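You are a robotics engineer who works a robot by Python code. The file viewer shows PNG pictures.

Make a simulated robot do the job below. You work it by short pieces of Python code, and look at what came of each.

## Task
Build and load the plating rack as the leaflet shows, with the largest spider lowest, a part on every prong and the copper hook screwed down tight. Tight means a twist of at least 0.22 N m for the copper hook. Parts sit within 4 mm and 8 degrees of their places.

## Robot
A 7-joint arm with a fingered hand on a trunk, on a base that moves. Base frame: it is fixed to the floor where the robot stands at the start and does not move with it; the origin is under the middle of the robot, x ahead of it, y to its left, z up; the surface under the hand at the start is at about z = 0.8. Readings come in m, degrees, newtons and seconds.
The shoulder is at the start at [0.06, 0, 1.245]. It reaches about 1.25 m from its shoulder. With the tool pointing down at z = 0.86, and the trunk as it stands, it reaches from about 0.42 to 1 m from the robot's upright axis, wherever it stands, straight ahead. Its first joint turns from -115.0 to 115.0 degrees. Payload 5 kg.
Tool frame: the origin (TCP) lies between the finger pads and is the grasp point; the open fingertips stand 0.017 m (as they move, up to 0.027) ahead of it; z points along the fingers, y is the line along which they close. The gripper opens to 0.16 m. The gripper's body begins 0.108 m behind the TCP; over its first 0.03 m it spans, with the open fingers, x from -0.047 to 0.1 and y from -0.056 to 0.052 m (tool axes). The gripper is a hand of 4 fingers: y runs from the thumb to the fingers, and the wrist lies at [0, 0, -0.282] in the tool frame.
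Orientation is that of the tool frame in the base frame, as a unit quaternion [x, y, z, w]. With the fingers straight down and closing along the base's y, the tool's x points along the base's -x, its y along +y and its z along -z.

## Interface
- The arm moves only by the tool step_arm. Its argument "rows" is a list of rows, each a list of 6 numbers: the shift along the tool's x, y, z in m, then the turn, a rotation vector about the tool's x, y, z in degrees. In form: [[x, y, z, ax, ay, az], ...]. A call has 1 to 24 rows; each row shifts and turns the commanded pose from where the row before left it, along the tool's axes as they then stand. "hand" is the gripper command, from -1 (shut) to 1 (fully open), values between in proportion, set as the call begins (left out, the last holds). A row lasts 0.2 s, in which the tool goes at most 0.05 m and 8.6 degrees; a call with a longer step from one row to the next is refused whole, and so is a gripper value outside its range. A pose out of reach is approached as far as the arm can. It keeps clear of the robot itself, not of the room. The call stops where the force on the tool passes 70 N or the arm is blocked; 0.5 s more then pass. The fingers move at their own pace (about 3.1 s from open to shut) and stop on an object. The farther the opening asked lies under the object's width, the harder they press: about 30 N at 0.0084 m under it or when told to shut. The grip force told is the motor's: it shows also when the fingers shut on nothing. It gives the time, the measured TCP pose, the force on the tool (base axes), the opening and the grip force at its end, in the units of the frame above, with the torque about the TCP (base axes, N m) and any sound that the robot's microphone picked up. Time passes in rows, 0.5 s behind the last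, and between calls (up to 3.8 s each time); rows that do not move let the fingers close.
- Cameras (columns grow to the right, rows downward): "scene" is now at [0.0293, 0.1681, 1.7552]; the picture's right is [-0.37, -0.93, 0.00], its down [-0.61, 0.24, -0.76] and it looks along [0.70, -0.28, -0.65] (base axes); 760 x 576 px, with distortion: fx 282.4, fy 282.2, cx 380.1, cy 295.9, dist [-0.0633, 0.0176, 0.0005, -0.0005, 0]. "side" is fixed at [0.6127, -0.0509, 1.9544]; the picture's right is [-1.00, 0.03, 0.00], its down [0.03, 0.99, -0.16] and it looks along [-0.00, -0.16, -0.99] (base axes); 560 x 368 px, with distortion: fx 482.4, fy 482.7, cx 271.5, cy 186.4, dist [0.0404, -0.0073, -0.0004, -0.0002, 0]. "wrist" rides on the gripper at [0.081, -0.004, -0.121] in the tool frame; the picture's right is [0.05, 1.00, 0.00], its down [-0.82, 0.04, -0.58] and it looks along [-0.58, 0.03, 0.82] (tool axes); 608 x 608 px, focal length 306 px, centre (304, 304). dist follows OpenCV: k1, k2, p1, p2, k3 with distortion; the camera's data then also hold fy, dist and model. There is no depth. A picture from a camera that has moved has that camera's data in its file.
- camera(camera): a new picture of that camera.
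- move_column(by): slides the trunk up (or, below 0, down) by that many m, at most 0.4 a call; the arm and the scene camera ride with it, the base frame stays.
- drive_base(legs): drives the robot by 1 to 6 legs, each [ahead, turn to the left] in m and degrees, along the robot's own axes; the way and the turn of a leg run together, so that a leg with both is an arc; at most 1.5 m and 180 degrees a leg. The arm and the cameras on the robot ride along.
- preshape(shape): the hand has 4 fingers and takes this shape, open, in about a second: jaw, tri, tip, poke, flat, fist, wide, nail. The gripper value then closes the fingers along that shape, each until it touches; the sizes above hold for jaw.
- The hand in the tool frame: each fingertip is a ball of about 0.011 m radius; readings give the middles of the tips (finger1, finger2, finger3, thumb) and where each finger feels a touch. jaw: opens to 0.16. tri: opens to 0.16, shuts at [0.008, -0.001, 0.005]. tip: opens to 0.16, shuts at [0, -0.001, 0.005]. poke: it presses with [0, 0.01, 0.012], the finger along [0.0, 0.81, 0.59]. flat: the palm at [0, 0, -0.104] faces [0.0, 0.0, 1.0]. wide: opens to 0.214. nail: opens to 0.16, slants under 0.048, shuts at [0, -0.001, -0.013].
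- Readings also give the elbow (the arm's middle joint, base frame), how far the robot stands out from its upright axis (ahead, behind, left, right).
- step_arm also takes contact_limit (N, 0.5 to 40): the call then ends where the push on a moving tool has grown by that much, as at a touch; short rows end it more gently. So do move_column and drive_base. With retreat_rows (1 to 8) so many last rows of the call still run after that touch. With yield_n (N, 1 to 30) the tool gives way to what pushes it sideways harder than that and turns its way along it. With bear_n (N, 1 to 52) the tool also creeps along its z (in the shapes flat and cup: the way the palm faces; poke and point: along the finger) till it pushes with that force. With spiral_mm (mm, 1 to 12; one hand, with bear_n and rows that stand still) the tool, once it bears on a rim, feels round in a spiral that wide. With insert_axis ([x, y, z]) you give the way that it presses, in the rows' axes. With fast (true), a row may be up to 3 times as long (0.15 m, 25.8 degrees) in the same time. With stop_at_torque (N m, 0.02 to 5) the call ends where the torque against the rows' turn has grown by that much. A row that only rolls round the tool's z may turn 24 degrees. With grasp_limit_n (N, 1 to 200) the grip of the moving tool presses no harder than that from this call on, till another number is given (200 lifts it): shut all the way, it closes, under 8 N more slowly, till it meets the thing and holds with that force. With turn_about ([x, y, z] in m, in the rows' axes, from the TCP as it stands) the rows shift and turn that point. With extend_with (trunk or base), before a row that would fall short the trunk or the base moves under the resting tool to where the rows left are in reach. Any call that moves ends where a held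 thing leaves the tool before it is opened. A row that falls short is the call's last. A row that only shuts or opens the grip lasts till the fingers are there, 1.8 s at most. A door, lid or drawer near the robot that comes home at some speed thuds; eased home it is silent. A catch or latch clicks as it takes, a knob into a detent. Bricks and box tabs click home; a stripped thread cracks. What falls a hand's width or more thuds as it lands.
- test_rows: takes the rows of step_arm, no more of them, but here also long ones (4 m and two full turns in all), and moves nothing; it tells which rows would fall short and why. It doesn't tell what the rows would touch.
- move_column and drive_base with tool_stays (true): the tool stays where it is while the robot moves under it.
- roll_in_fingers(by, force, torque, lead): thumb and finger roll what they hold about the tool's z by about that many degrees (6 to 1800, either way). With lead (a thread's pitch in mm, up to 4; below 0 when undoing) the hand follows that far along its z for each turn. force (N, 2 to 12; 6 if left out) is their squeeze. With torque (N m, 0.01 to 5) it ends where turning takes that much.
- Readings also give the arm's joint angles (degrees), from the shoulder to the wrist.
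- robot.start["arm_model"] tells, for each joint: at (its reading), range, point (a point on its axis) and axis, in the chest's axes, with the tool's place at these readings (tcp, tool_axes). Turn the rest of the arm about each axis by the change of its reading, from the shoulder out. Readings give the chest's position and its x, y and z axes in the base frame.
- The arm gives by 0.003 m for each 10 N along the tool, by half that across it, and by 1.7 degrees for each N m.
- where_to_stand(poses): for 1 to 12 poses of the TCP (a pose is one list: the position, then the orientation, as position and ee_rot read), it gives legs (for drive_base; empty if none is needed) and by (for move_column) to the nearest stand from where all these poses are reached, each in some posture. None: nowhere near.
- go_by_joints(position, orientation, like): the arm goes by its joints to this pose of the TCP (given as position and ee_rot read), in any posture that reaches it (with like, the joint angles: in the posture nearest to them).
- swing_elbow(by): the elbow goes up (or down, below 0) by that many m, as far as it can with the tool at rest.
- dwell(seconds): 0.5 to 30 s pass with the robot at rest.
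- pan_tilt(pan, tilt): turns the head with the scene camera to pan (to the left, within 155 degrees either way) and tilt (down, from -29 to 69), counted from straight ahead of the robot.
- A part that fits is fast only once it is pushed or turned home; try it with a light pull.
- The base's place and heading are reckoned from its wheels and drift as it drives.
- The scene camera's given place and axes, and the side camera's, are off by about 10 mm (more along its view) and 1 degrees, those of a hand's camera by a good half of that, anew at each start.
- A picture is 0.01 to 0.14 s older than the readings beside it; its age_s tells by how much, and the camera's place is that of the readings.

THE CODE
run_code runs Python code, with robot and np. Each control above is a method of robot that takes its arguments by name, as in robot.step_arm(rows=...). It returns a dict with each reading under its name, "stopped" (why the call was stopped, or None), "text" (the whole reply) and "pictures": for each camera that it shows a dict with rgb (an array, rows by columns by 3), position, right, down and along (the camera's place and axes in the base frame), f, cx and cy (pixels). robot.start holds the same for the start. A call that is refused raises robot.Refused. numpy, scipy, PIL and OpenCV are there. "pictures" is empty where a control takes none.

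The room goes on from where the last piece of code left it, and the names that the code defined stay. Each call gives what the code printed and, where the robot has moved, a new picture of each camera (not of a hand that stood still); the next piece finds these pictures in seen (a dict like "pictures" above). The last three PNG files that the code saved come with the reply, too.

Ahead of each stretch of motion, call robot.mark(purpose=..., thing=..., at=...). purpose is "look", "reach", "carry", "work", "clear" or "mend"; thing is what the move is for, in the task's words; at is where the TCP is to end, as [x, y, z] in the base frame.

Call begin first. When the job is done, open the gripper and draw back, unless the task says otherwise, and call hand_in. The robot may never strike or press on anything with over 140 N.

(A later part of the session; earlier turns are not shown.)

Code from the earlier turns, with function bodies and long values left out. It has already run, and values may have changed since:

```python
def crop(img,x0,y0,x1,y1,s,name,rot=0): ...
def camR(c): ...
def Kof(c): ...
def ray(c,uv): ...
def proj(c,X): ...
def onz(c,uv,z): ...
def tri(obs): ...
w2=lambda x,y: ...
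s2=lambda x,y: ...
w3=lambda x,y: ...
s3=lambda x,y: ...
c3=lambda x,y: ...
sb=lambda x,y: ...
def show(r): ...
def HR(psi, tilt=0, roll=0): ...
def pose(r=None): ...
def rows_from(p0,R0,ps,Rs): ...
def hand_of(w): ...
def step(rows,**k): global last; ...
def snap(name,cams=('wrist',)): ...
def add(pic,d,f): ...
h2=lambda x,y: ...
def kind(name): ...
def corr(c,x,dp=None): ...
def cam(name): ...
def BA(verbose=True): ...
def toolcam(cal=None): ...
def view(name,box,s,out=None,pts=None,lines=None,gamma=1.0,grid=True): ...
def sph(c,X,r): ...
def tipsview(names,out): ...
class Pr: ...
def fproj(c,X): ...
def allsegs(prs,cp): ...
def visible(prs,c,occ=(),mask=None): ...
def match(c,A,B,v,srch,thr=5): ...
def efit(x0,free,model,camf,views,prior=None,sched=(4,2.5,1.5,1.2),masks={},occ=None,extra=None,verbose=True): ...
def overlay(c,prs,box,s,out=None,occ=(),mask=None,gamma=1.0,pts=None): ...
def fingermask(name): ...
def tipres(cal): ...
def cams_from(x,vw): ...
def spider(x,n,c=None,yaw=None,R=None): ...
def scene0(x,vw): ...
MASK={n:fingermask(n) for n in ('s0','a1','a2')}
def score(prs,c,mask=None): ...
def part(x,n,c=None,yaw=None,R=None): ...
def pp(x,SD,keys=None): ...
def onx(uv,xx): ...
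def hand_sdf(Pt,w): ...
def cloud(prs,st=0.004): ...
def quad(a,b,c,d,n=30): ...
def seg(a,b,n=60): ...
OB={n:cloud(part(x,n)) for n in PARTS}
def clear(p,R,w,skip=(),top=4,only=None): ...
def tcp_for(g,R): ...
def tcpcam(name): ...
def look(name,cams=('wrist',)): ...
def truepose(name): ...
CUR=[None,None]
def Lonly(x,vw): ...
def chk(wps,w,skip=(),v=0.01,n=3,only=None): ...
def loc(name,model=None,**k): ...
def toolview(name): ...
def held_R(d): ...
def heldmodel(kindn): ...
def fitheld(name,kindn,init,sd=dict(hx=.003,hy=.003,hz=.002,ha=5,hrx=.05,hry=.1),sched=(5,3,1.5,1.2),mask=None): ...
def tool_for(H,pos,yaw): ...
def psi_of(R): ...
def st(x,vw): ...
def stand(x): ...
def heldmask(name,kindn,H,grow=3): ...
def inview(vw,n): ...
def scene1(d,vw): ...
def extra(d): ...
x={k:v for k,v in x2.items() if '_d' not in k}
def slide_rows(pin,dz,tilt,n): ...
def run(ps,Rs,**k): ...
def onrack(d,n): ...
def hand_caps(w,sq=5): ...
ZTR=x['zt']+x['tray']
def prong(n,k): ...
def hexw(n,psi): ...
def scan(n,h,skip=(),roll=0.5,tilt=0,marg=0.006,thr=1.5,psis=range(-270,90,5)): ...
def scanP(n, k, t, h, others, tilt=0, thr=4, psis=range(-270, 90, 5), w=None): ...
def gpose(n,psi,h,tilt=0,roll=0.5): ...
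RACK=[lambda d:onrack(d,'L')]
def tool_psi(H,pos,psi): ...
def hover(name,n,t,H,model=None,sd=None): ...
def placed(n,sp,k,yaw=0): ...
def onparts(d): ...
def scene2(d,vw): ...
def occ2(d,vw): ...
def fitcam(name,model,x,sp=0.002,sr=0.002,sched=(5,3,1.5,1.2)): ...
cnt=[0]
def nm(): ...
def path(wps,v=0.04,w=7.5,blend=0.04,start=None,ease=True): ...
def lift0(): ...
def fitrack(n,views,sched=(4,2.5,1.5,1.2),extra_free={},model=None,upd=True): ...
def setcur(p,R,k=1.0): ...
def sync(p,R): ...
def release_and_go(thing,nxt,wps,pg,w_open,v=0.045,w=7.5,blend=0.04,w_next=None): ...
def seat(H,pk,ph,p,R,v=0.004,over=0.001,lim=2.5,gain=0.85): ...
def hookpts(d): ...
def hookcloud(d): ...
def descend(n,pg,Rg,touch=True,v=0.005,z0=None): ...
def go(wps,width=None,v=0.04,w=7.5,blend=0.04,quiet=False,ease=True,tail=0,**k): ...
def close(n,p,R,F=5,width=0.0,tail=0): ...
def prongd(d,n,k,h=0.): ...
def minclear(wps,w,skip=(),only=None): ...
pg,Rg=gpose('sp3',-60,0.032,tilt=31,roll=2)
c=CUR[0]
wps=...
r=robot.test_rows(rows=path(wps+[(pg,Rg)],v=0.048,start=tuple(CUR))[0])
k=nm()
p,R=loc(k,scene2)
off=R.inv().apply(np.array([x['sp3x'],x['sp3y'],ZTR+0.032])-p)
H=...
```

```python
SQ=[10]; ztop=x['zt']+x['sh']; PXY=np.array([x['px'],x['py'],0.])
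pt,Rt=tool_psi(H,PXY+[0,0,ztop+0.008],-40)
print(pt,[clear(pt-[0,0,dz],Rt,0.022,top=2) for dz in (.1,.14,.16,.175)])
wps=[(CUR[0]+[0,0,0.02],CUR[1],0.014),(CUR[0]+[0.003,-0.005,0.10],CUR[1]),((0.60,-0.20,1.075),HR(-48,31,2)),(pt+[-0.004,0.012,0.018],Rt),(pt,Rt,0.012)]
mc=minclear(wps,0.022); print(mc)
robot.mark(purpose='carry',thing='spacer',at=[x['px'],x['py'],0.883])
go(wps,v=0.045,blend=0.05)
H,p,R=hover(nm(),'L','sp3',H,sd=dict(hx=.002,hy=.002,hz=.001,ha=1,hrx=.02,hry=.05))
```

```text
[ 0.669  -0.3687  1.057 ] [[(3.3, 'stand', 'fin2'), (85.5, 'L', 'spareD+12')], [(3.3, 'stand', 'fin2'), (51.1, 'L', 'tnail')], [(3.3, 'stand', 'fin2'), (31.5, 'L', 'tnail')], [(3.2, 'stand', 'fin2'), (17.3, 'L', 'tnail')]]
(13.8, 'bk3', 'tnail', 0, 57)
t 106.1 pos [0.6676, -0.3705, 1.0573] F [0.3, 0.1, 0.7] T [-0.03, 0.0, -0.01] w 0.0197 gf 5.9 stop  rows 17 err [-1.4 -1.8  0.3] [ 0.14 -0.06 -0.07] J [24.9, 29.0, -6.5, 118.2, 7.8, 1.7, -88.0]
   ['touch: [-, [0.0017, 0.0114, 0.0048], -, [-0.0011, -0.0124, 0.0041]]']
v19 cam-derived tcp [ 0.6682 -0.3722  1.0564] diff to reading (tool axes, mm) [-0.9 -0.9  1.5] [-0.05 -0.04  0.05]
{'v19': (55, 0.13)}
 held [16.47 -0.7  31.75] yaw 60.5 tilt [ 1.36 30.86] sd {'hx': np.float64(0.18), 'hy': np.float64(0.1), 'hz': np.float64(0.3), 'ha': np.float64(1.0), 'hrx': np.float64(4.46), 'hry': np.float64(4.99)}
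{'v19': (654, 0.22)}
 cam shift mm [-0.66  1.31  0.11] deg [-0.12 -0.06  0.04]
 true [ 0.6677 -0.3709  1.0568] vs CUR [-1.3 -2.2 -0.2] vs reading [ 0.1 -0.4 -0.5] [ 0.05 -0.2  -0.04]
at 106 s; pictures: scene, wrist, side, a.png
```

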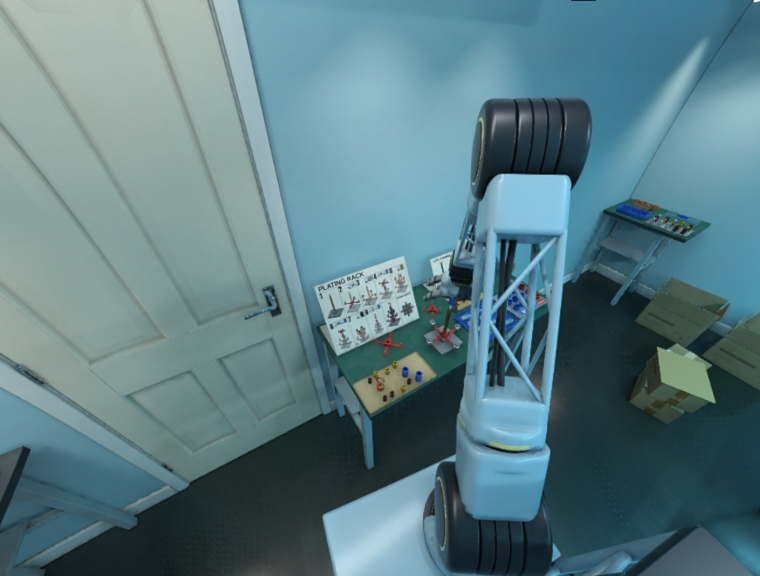

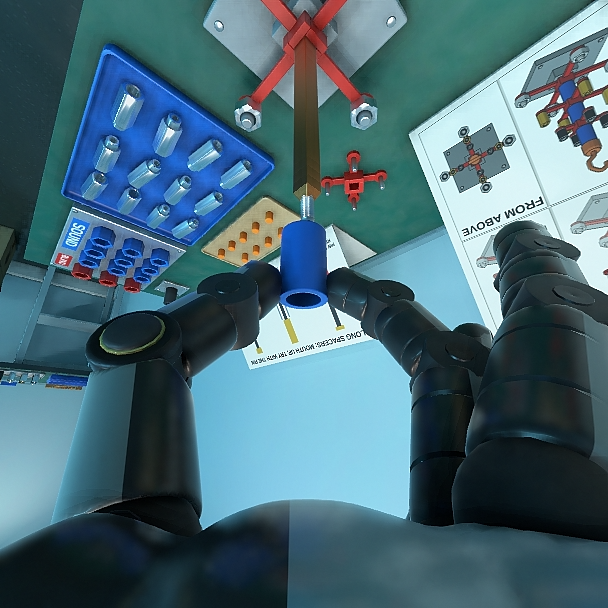

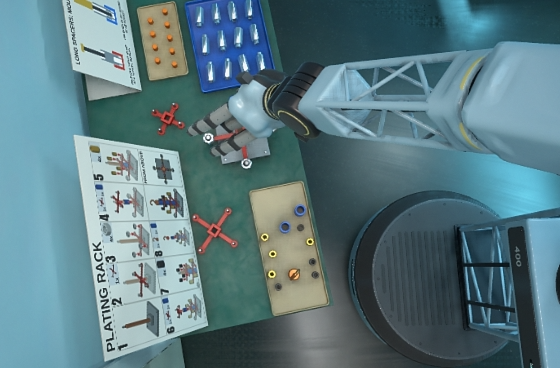

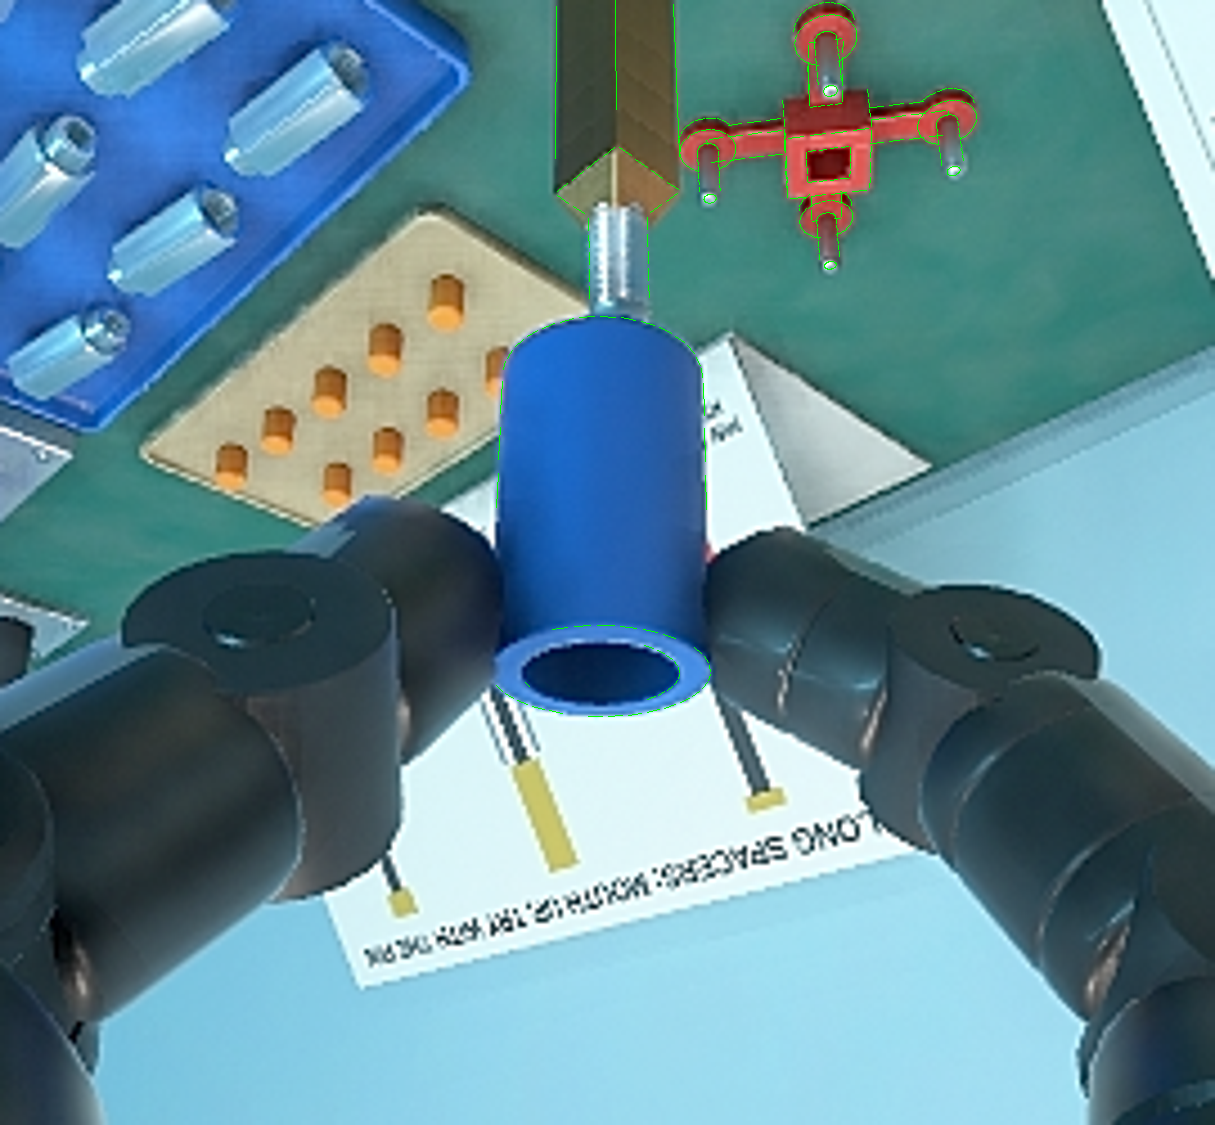

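```python
sync(p,R)
pt,Rt=tool_psi(H,PXY+[0,0,ztop],psi_of(R)); dR=Rt*R.inv(); print(np.round((pt-p)*1e3,1),dR.as_rotvec(degrees=True))
Rc=dR*CUR[1]; pt[:2]=p[:2]+0.85*(pt[:2]-p[:2]); zs=x['Lz']+x['hubh']
go([(pt+[0,0,0.002],Rc),(pt+[0,0,zs-ztop-0.001],Rc)],v=0.0082,contact_limit=4,blend=0.001)
k=nm(); look(k); view(k,(120,100,490,480),3,'a.png',gamma=.8)
```

```text
[ 1.9  1.9 -7.9] [-0.2786  0.9667 -0.5052]
t 114.2 pos [0.6694, -0.3683, 0.8837] F [0.1, -0.1, 2.8] T [0.02, -0.04, 0.03] w 0.0184 gf 5.5 stop stopped in row 23: the force on the tool changed by as much as was asked; t rows 23 err [0.1 0.9 2.7] [ 0.32 -0.08  0.1 ] J [27.3, 46.9, -2.9, 116.2, 8.9, -13.4, -88.2]
   ['touch: [-, [0.0008, 0.012, 0.0057], -, [-0.0011, -0.012, 0.0051]]']
v20 cam-derived tcp [ 0.6695 -0.3679  0.8831] diff to reading (tool axes, mm) [0.5 0.4 0.5] [0.12 0.11 0.03]
at 114 s; pictures: scene, wrist, side, a.png
```

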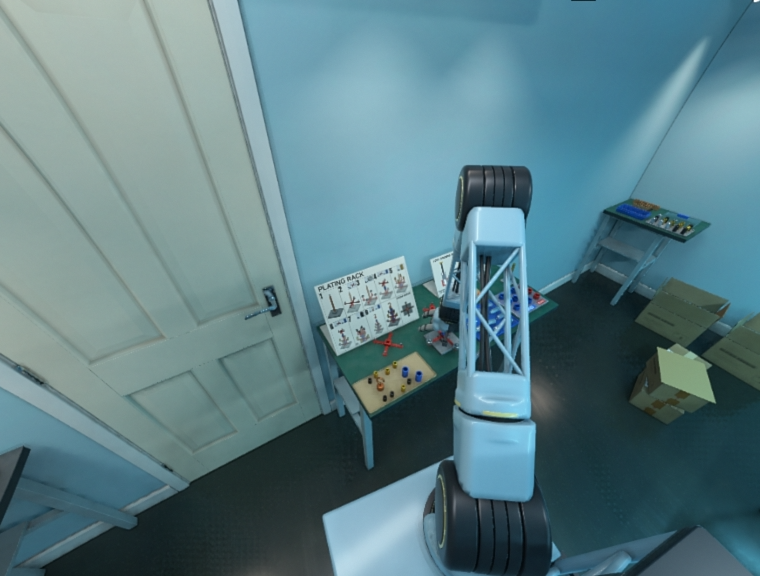

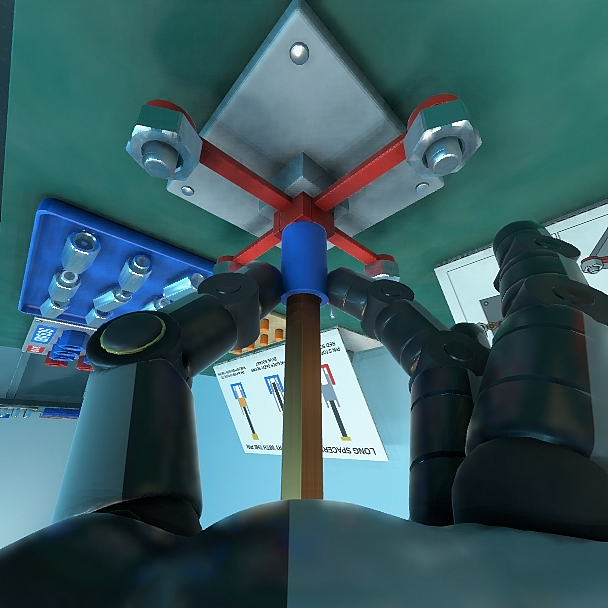

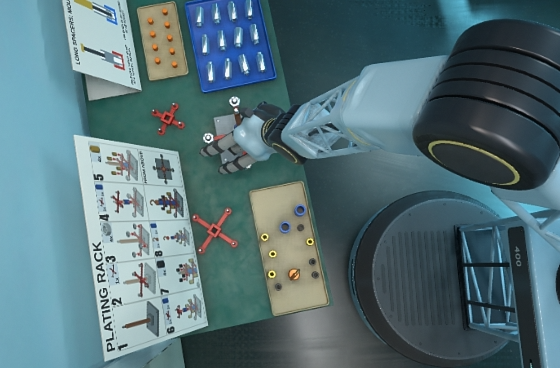

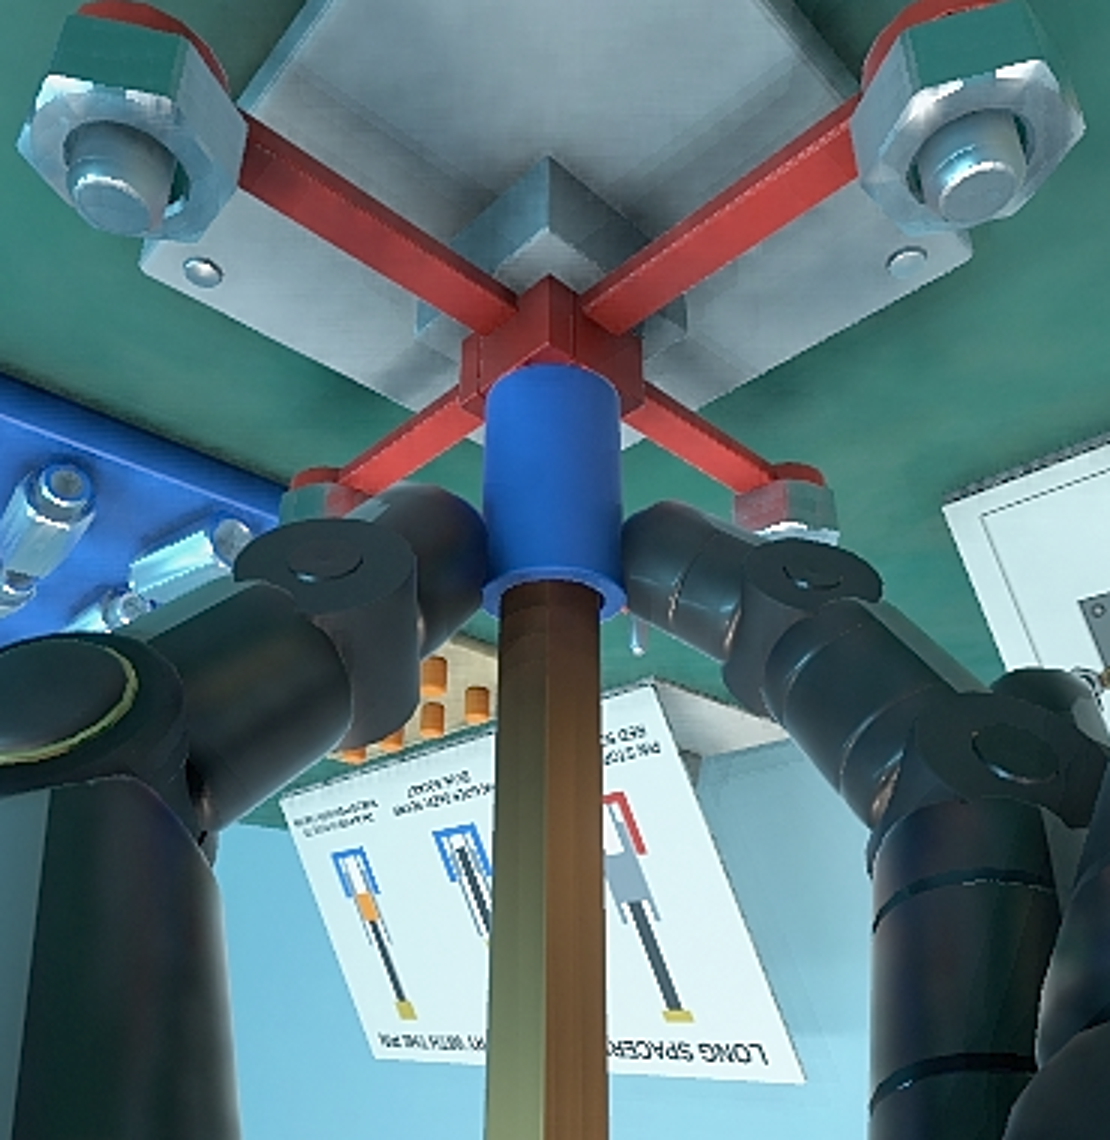

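```python
x['hubh']=0.0157; x['s1z']=x['Lz']+0.016
def spc(d,key): return [Pr((d['px'],d['py'],d[key]),0,0,d['spR'],0,0.040,hole=(0,d['spr']))]
RACK.append(lambda d:spc(d,'s1z')); OB['s1']=cloud(spc(x,'s1z'))
d=fitcam(k,scene2,x); sync(*truepose(k))
Rg=HR(x['Ma']-45,0,1.0); g=np.array([x['Mx'],x['My'],x['zt']+0.012]); pg=tcp_for(g,Rg)
SQ=[10]; print(pg,clear(pg,Rg,0.045))
c=CUR[0]; w1=c+CUR[1].apply([0,0,-0.04])+[0,0,.004]
wps=[(w1,CUR[1],0.025),((0.625,-0.305,0.935),HR(-34,22,1)),((0.69,-0.19,0.92),HR(-5,5,1)),(pg+[-0.004,-0.004,0.06],Rg),(pg+[0,0,0.028],Rg,0.02)]
chk(wps,0.045,n=5)
```

```text
{'v20': (338, 0.41)}
 cam shift mm [-0.55 -1.35 -1.12] deg [-0.1  -0.11  0.19]
[ 0.741  -0.1399  0.8183] [(4.6, 'M', 'thumb2'), (16.7, 'leaflet', 'spareD-12'), (55.8, 'rim', 'spareD+12'), (64.3, 'br4', 'spareC+12')]
clear [(10.6, 's1', 'fin2', '1/37'), (11.2, 'stand', 'palm', '1/37'), (18.1, 'M', 'thumb2', '37/37'), (27.4, 'L', 'fnail', '1/37'), (30.6, 'leaflet', 'spareD-12', '37/37')]
at 114 s; pictures: none, as the robot has not moved
```

```python
n=release_and_go('spacer','middle spider',wps,pg,0.045)
off,p,R=descend('M',pg,Rg)
view(f'v{cnt[0]}',(180,200,428,340),6,'a.png',gamma=.7)
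```

```text
released: w 0.0435 F [0.4, 0.0, -0.1] None []
t 118.9 pos [0.7423, -0.1379, 0.8471] F [0.6, -0.2, -0.7] T [-0.04, 0.02, 0.03] w 0.0436 gf 0.0 stop  rows 13 err [1.3 2.  0.8] [ 0.25  0.17 -0.11] J [16.8, 53.9, 6.9, 96.0, -8.7, 31.2, -104.8]
v21 cam-derived tcp [ 0.7411 -0.1387  0.8458] diff to reading (tool axes, mm) [ 1.3 -0.6  1.2] [0.24 0.   0.04]
{'v21': (375, 0.21)}
 cam shift mm [0.45 0.44 1.28] deg [-0.05  0.06  0.07]
 true [ 0.7414 -0.1382  0.847 ] vs CUR [0.5 1.6 0.7] [-0.03  0.19 -0.07]
t 121.2 pos [0.7399, -0.1415, 0.8185] F [-0.1, -0.1, 0.7] T [-0.03, 0.0, -0.01] w 0.0443 gf 0.1 stop stopped in row 8: the force on the tool changed by as much as was asked; th rows 8 err [-1.1 -1.6  1.7] [ 0.14  0.16 -0.11] J [16.9, 56.4, 6.6, 95.3, -9.3, 29.2, -104.7]
   ['touch: [-, -, -, [-0.0011, -0.0386, 0.0194]]']
v22 cam-derived tcp [ 0.7402 -0.142   0.8188] diff to reading (tool axes, mm) [-0.2 -0.5 -0.3] [ 0.08 -0.09 -0.02]
{'v22': (386, 0.23)}
 cam shift mm [-0.15  0.2   0.19] deg [-0.03  0.06  0.05]
 true [ 0.7399 -0.1418  0.8189] vs CUR [-0.  -0.3  0.4] [ 0.04  0.11 -0.04]
part in tool [-1.4  0.5 17.6]
at 121 s; pictures: scene, wrist, side, a.png
```

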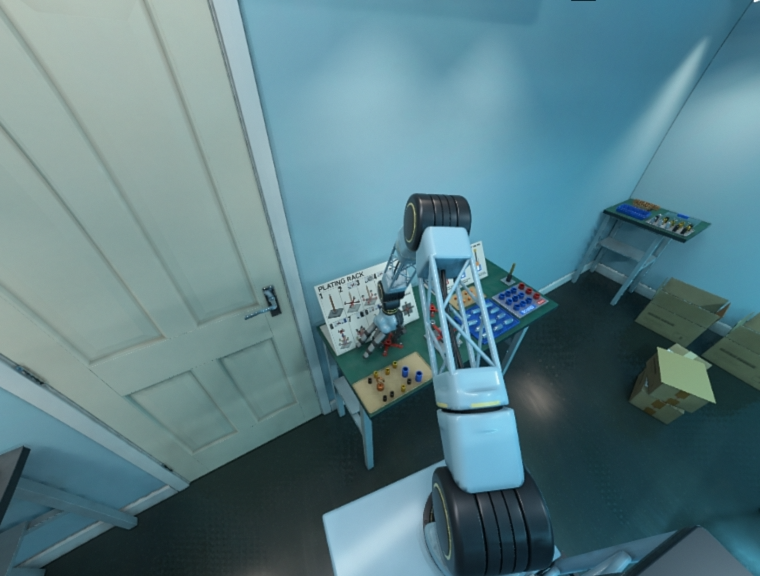

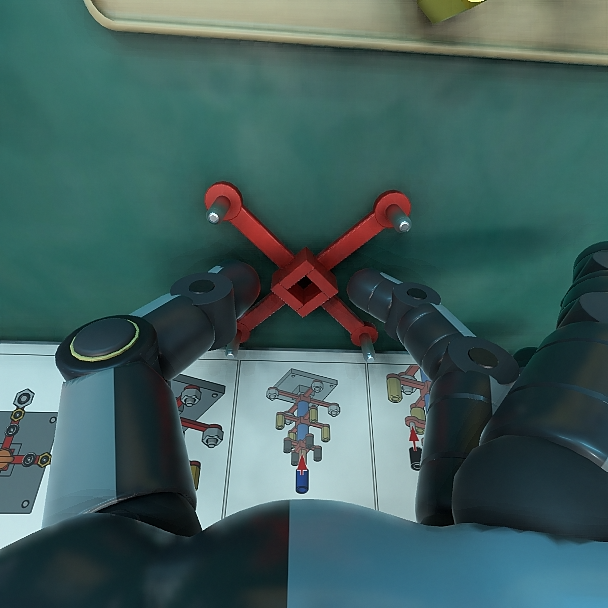

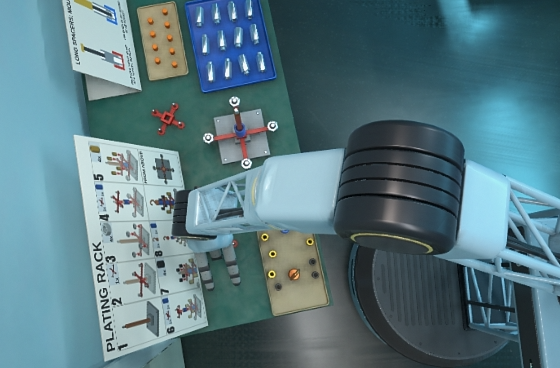

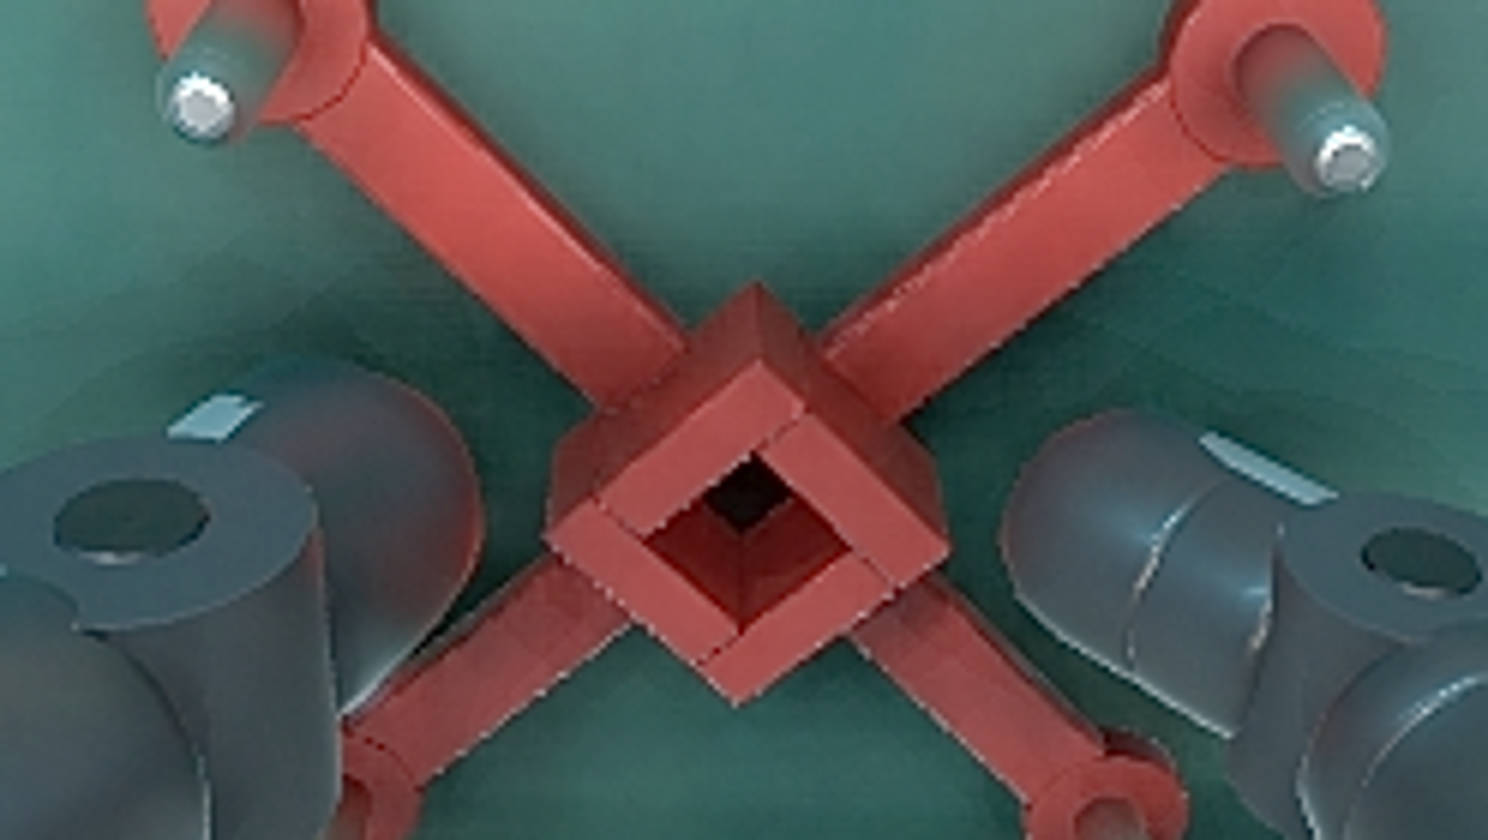

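```python
H=close('M',p,R,F=10,tail=1)
robot.mark(purpose='carry',thing='middle spider',at=[x['px'],x['py'],0.905])
go([(CUR[0]+[-0.002,-0.002,0.035],CUR[1])],v=0.014)
k=nm(); look(k); H=fitheld(k,'M',H,sched=(3,1.5,1.2))
overlay(toolview(k),heldmodel('M')({**x,**H},0),(160,140,460,400),4,'a.png',mask=MASK[k])
```

```text
t 122.9 pos [0.7399, -0.1418, 0.8185] F [0.1, -0.4, 1.2] T [0.0, 0.04, 0.02] w 0.03 gf 10.5 stop  rows 2 err [ 0.  -0.  -0.4] [ 0.12  0.12 -0.09] J [16.9, 56.4, 6.6, 95.3, -9.3, 29.2, -104.7]
   ['mean force: [-0.01, -0.05, 0.82]', 'touch: [-, [-0.0008, 0.0166, 0.0062], -, [-0.0014, -0.0199, 0.006]]']
[[0.0299, 0.1079, -0.0027], [-0.0002, 0.0252, 0.0057], [-0.0303, 0.1084, -0.0032], [-0.0002, -0.0286, 0.005]]
v23 cam-derived tcp [ 0.7402 -0.1422  0.8189] diff to reading (tool axes, mm) [-0.2 -0.5 -0.4] [ 0.11 -0.1  -0.03]
{'v23': (357, 0.21)}
 held [-1.49 -0.67 17.41] yaw 45.1 tilt [ 0.93 -0.17] sd {'hx': np.float64(0.05), 'hy': np.float64(0.04), 'hz': np.float64(0.09), 'ha': np.float64(0.06), 'hrx': np.float64(2.54), 'hry': np.float64(1.68)}
t 124.0 pos [0.7383, -0.1414, 0.8536] F [-0.2, -0.6, -1.3] T [0.04, 0.01, 0.01] w 0.03 gf 10.0 stop  rows 3 err [ 0.4  2.4 -0.3] [ 0.12  0.12 -0.09] J [17.6, 53.1, 7.3, 96.7, -9.3, 31.3, -104.7]
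   ['touch: [-, [-0.0012, 0.0165, 0.006], -, [-0.0012, -0.0181, 0.0043]]']
v24 cam-derived tcp [ 0.7399 -0.1427  0.8531] diff to reading (tool axes, mm) [-1.3 -1.6  0.5] [ 0.01 -0.01  0.01]
{'v24': (378, 0.24)}
 held [-1.44 -0.68 17.41] yaw 45.1 tilt [ 1.04 -0.03] sd {'hx': np.float64(0.05), 'hy': np.float64(0.03), 'hz': np.float64(0.08), 'ha': np.float64(0.05), 'hrx': np.float64(2.31), 'hry': np.float64(1.68)}
at 124 s; pictures: scene, wrist, side, a.png
```

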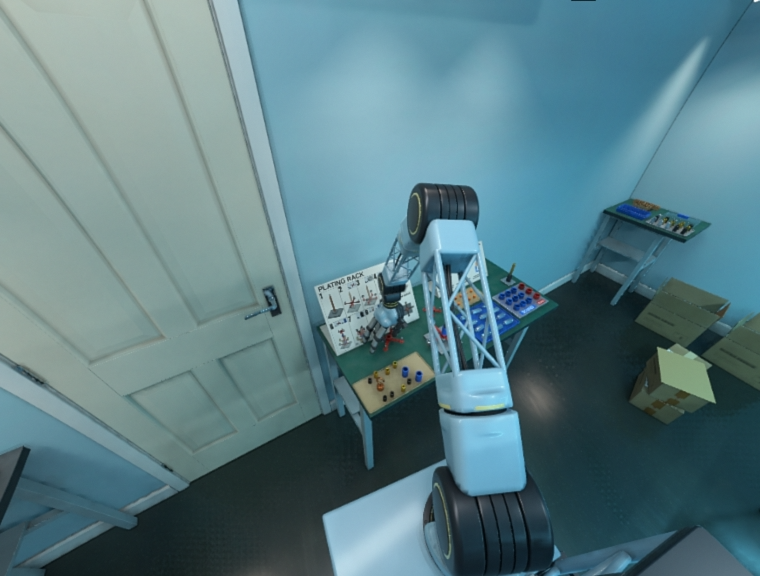

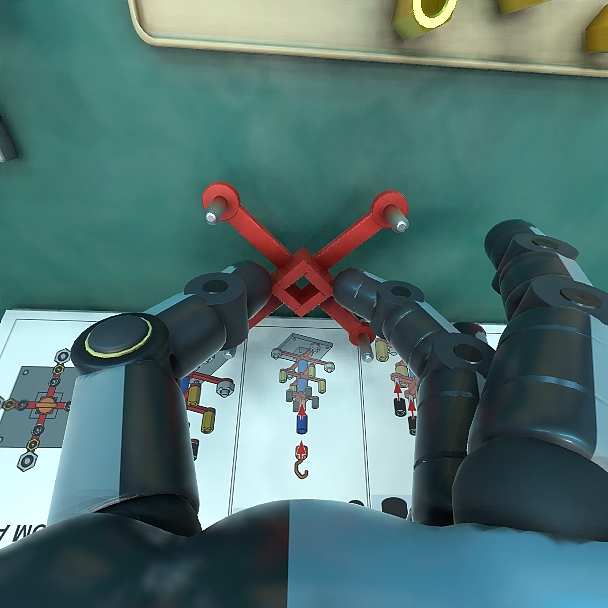

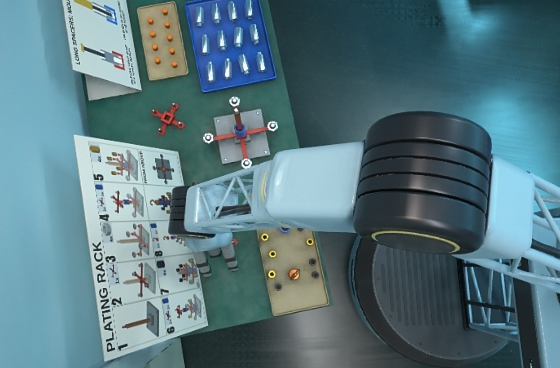

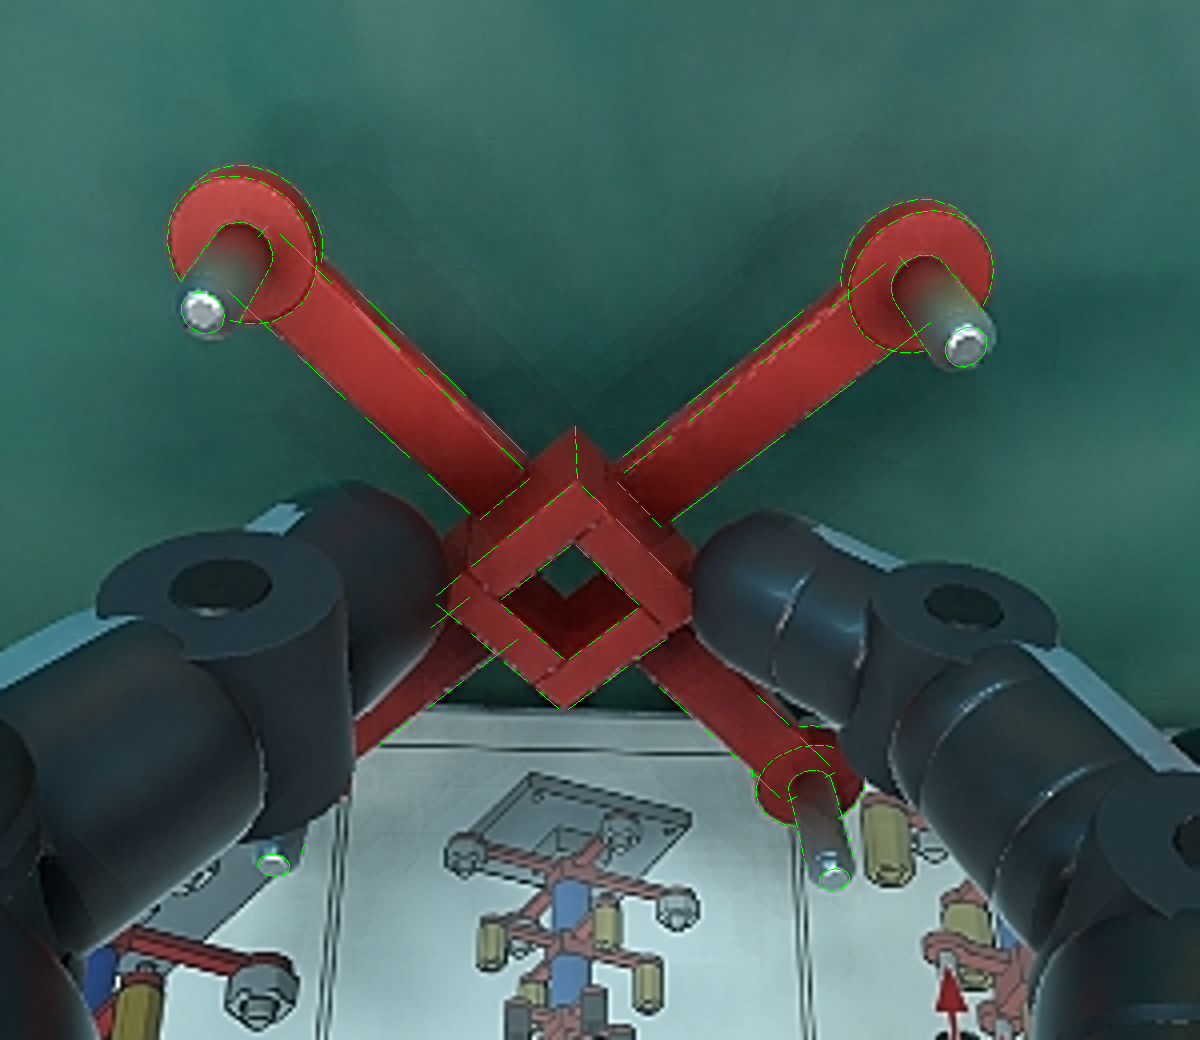

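```python
pt,Rt=tool_for(H,PXY+[0,0,ztop+0.009],x['pa']); print(pt,psi_of(Rt))
wps=[((0.725,-0.17,0.96),HR(0,0,1)),((0.695,-0.27,1.06),HR(-22,0,1)),(pt+[0.002,0.01,0.018],Rt),(pt,Rt,0.012)]
print(minclear(wps,0.034))
go(wps,v=0.04,w=6.5,blend=0.06)
SPD=dict(hx=.002,hy=.002,hz=.001,ha=4,hrx=.03,hry=.05)
H,p,R=hover(nm(),'L','M',H,sd=SPD)
```

```text
[ 0.6704 -0.3691  1.0396] -35.45138136713138
(21.6, 'stand', 'thumb2', 38, 39)
t 126.9 pos [0.6709, -0.3667, 1.0392] F [0.4, -0.5, -1.0] T [-0.02, 0.0, 0.0] w 0.03 gf 9.8 stop  rows 12 err [ 0.5  2.4 -0.4] [-0.17  0.12 -0.19] J [30.1, 38.8, -1.7, 94.3, 2.7, 46.8, -87.7]
   ['touch: [-, [-0.0009, 0.0174, 0.006], -, [-0.0009, -0.0183, 0.0041]]']
v25 cam-derived tcp [ 0.6715 -0.3676  1.04  ] diff to reading (tool axes, mm) [-1.  -0.3 -0.8] [-0.14  0.03  0.05]
{'v25': (380, 0.26)}
 held [-1.58 -0.66 17.58] yaw 45.2 tilt [0.74 0.06] sd {'hx': np.float64(0.05), 'hy': np.float64(0.03), 'hz': np.float64(0.09), 'ha': np.float64(0.05), 'hrx': np.float64(2.42), 'hry': np.float64(1.75)}
{'v25': (341, 0.41)}
 cam shift mm [-0.62  0.39 -1.65] deg [-0.06 -0.03  0.11]
 true [ 0.671  -0.3671  1.0385] vs CUR [ 0.6  2.  -1.2] vs reading [ 0.1 -0.4 -0.7] [-0.1   0.02 -0.12]
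at 127 s; pictures: scene, wrist, side, a.png
```

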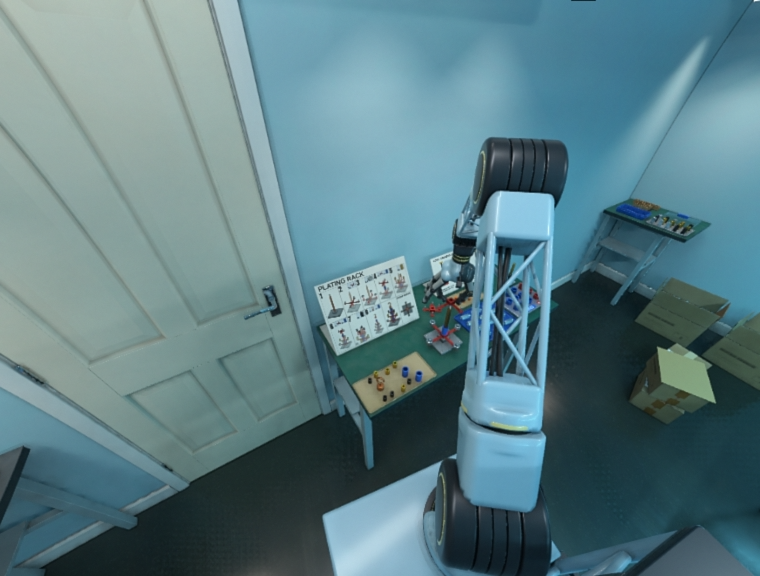

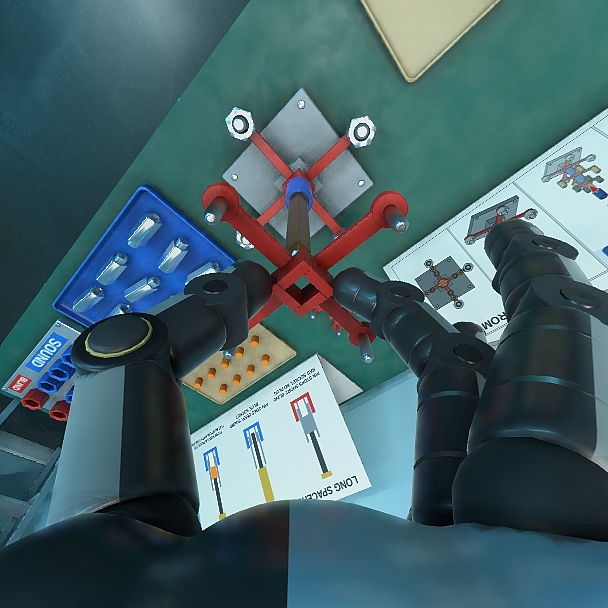

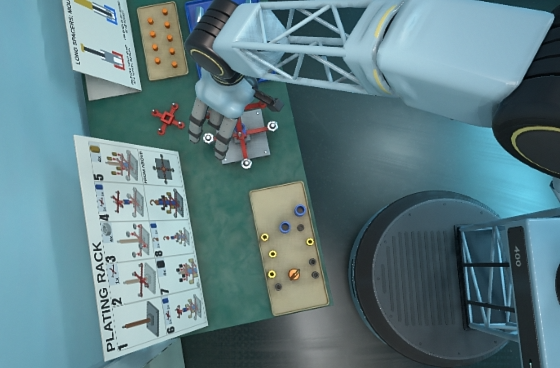

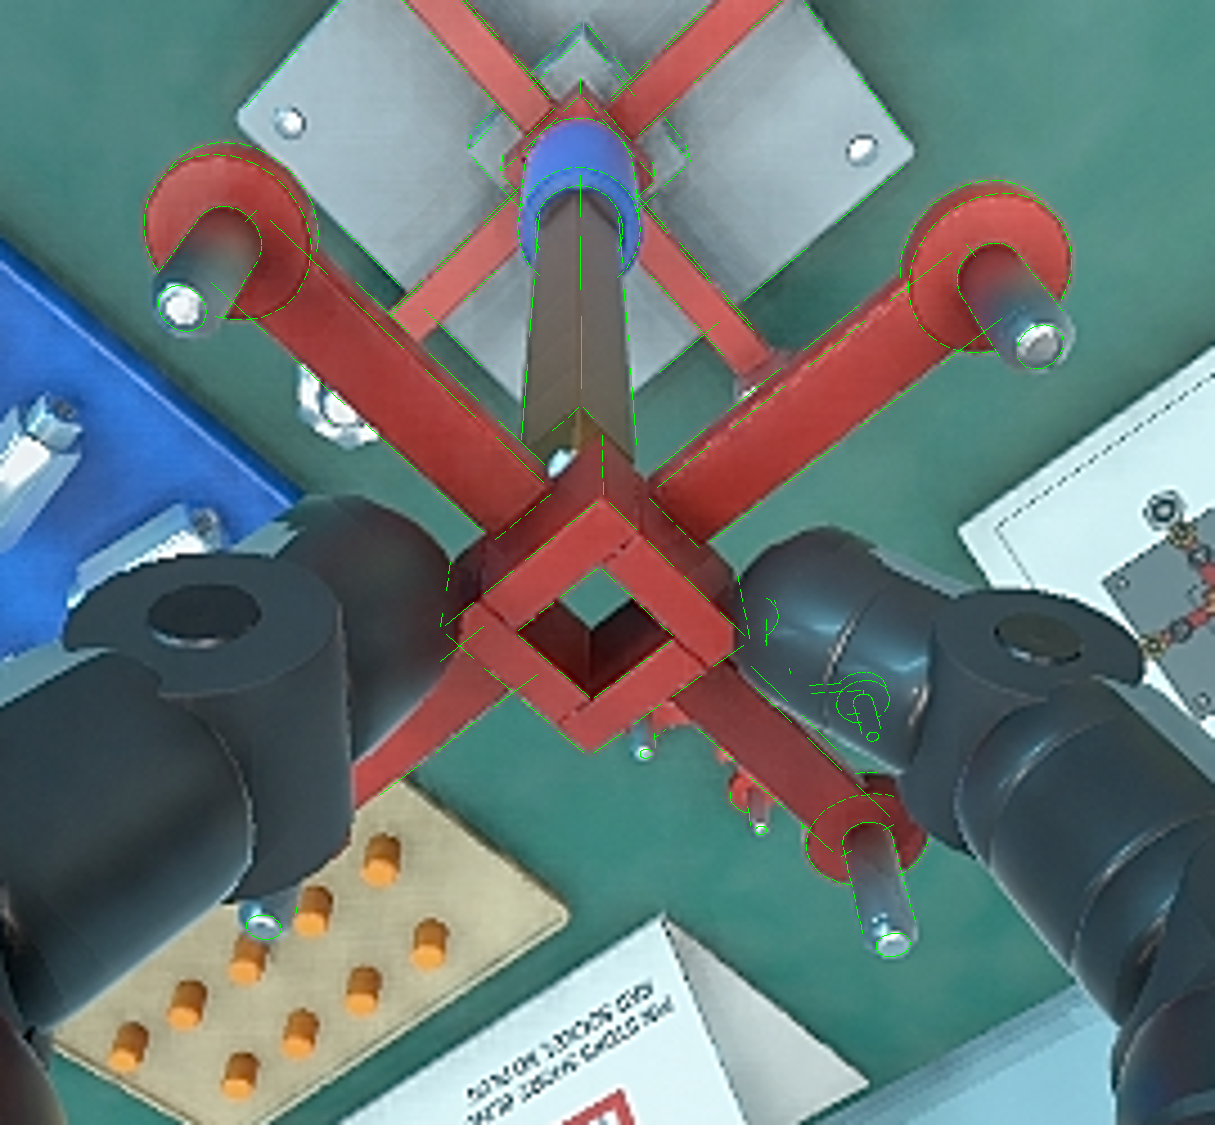

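```python
sync(p,R)
pt,Rt=tool_for(H,PXY+[0,0,ztop],x['pa']); dR=Rt*R.inv(); print(np.round((pt-p)*1e3,1),dR.as_rotvec(degrees=True))
Rc=dR*CUR[1]; pt[:2]=p[:2]+0.8*(pt[:2]-p[:2]); x['Mz']=x['s1z']+0.040
zend=0.9110
go([(pt+[0,0,0.002],Rc),(np.r_[pt[:2],zend],Rc)],v=0.006,contact_limit=4,blend=0.001)
k=nm(); look(k); view(k,(120,100,490,520),3,'a.png',gamma=.8)
```

```text
[-0.7 -1.8 -7.7] [-0.2078  0.0828  0.0165]
t 132.6 pos [0.6699, -0.37, 0.9115] F [0.5, 0.0, -0.8] T [0.03, -0.01, -0.01] w 0.0285 gf 9.8 stop  rows 23 err [-0.6 -1.4  0.5] [ 0.17 -0.01 -0.06] J [30.5, 48.9, -1.5, 94.8, 3.5, 36.4, -88.7]
   ['touch: [-, [-0.0013, 0.018, 0.0064], -, [-0.0019, -0.0169, 0.0048]]']
v26 cam-derived tcp [ 0.6711 -0.3695  0.9098] diff to reading (tool axes, mm) [-0.7  1.1  1.7] [ 0.06 -0.02  0.02]
at 133 s; pictures: scene, wrist, side, a.png
```

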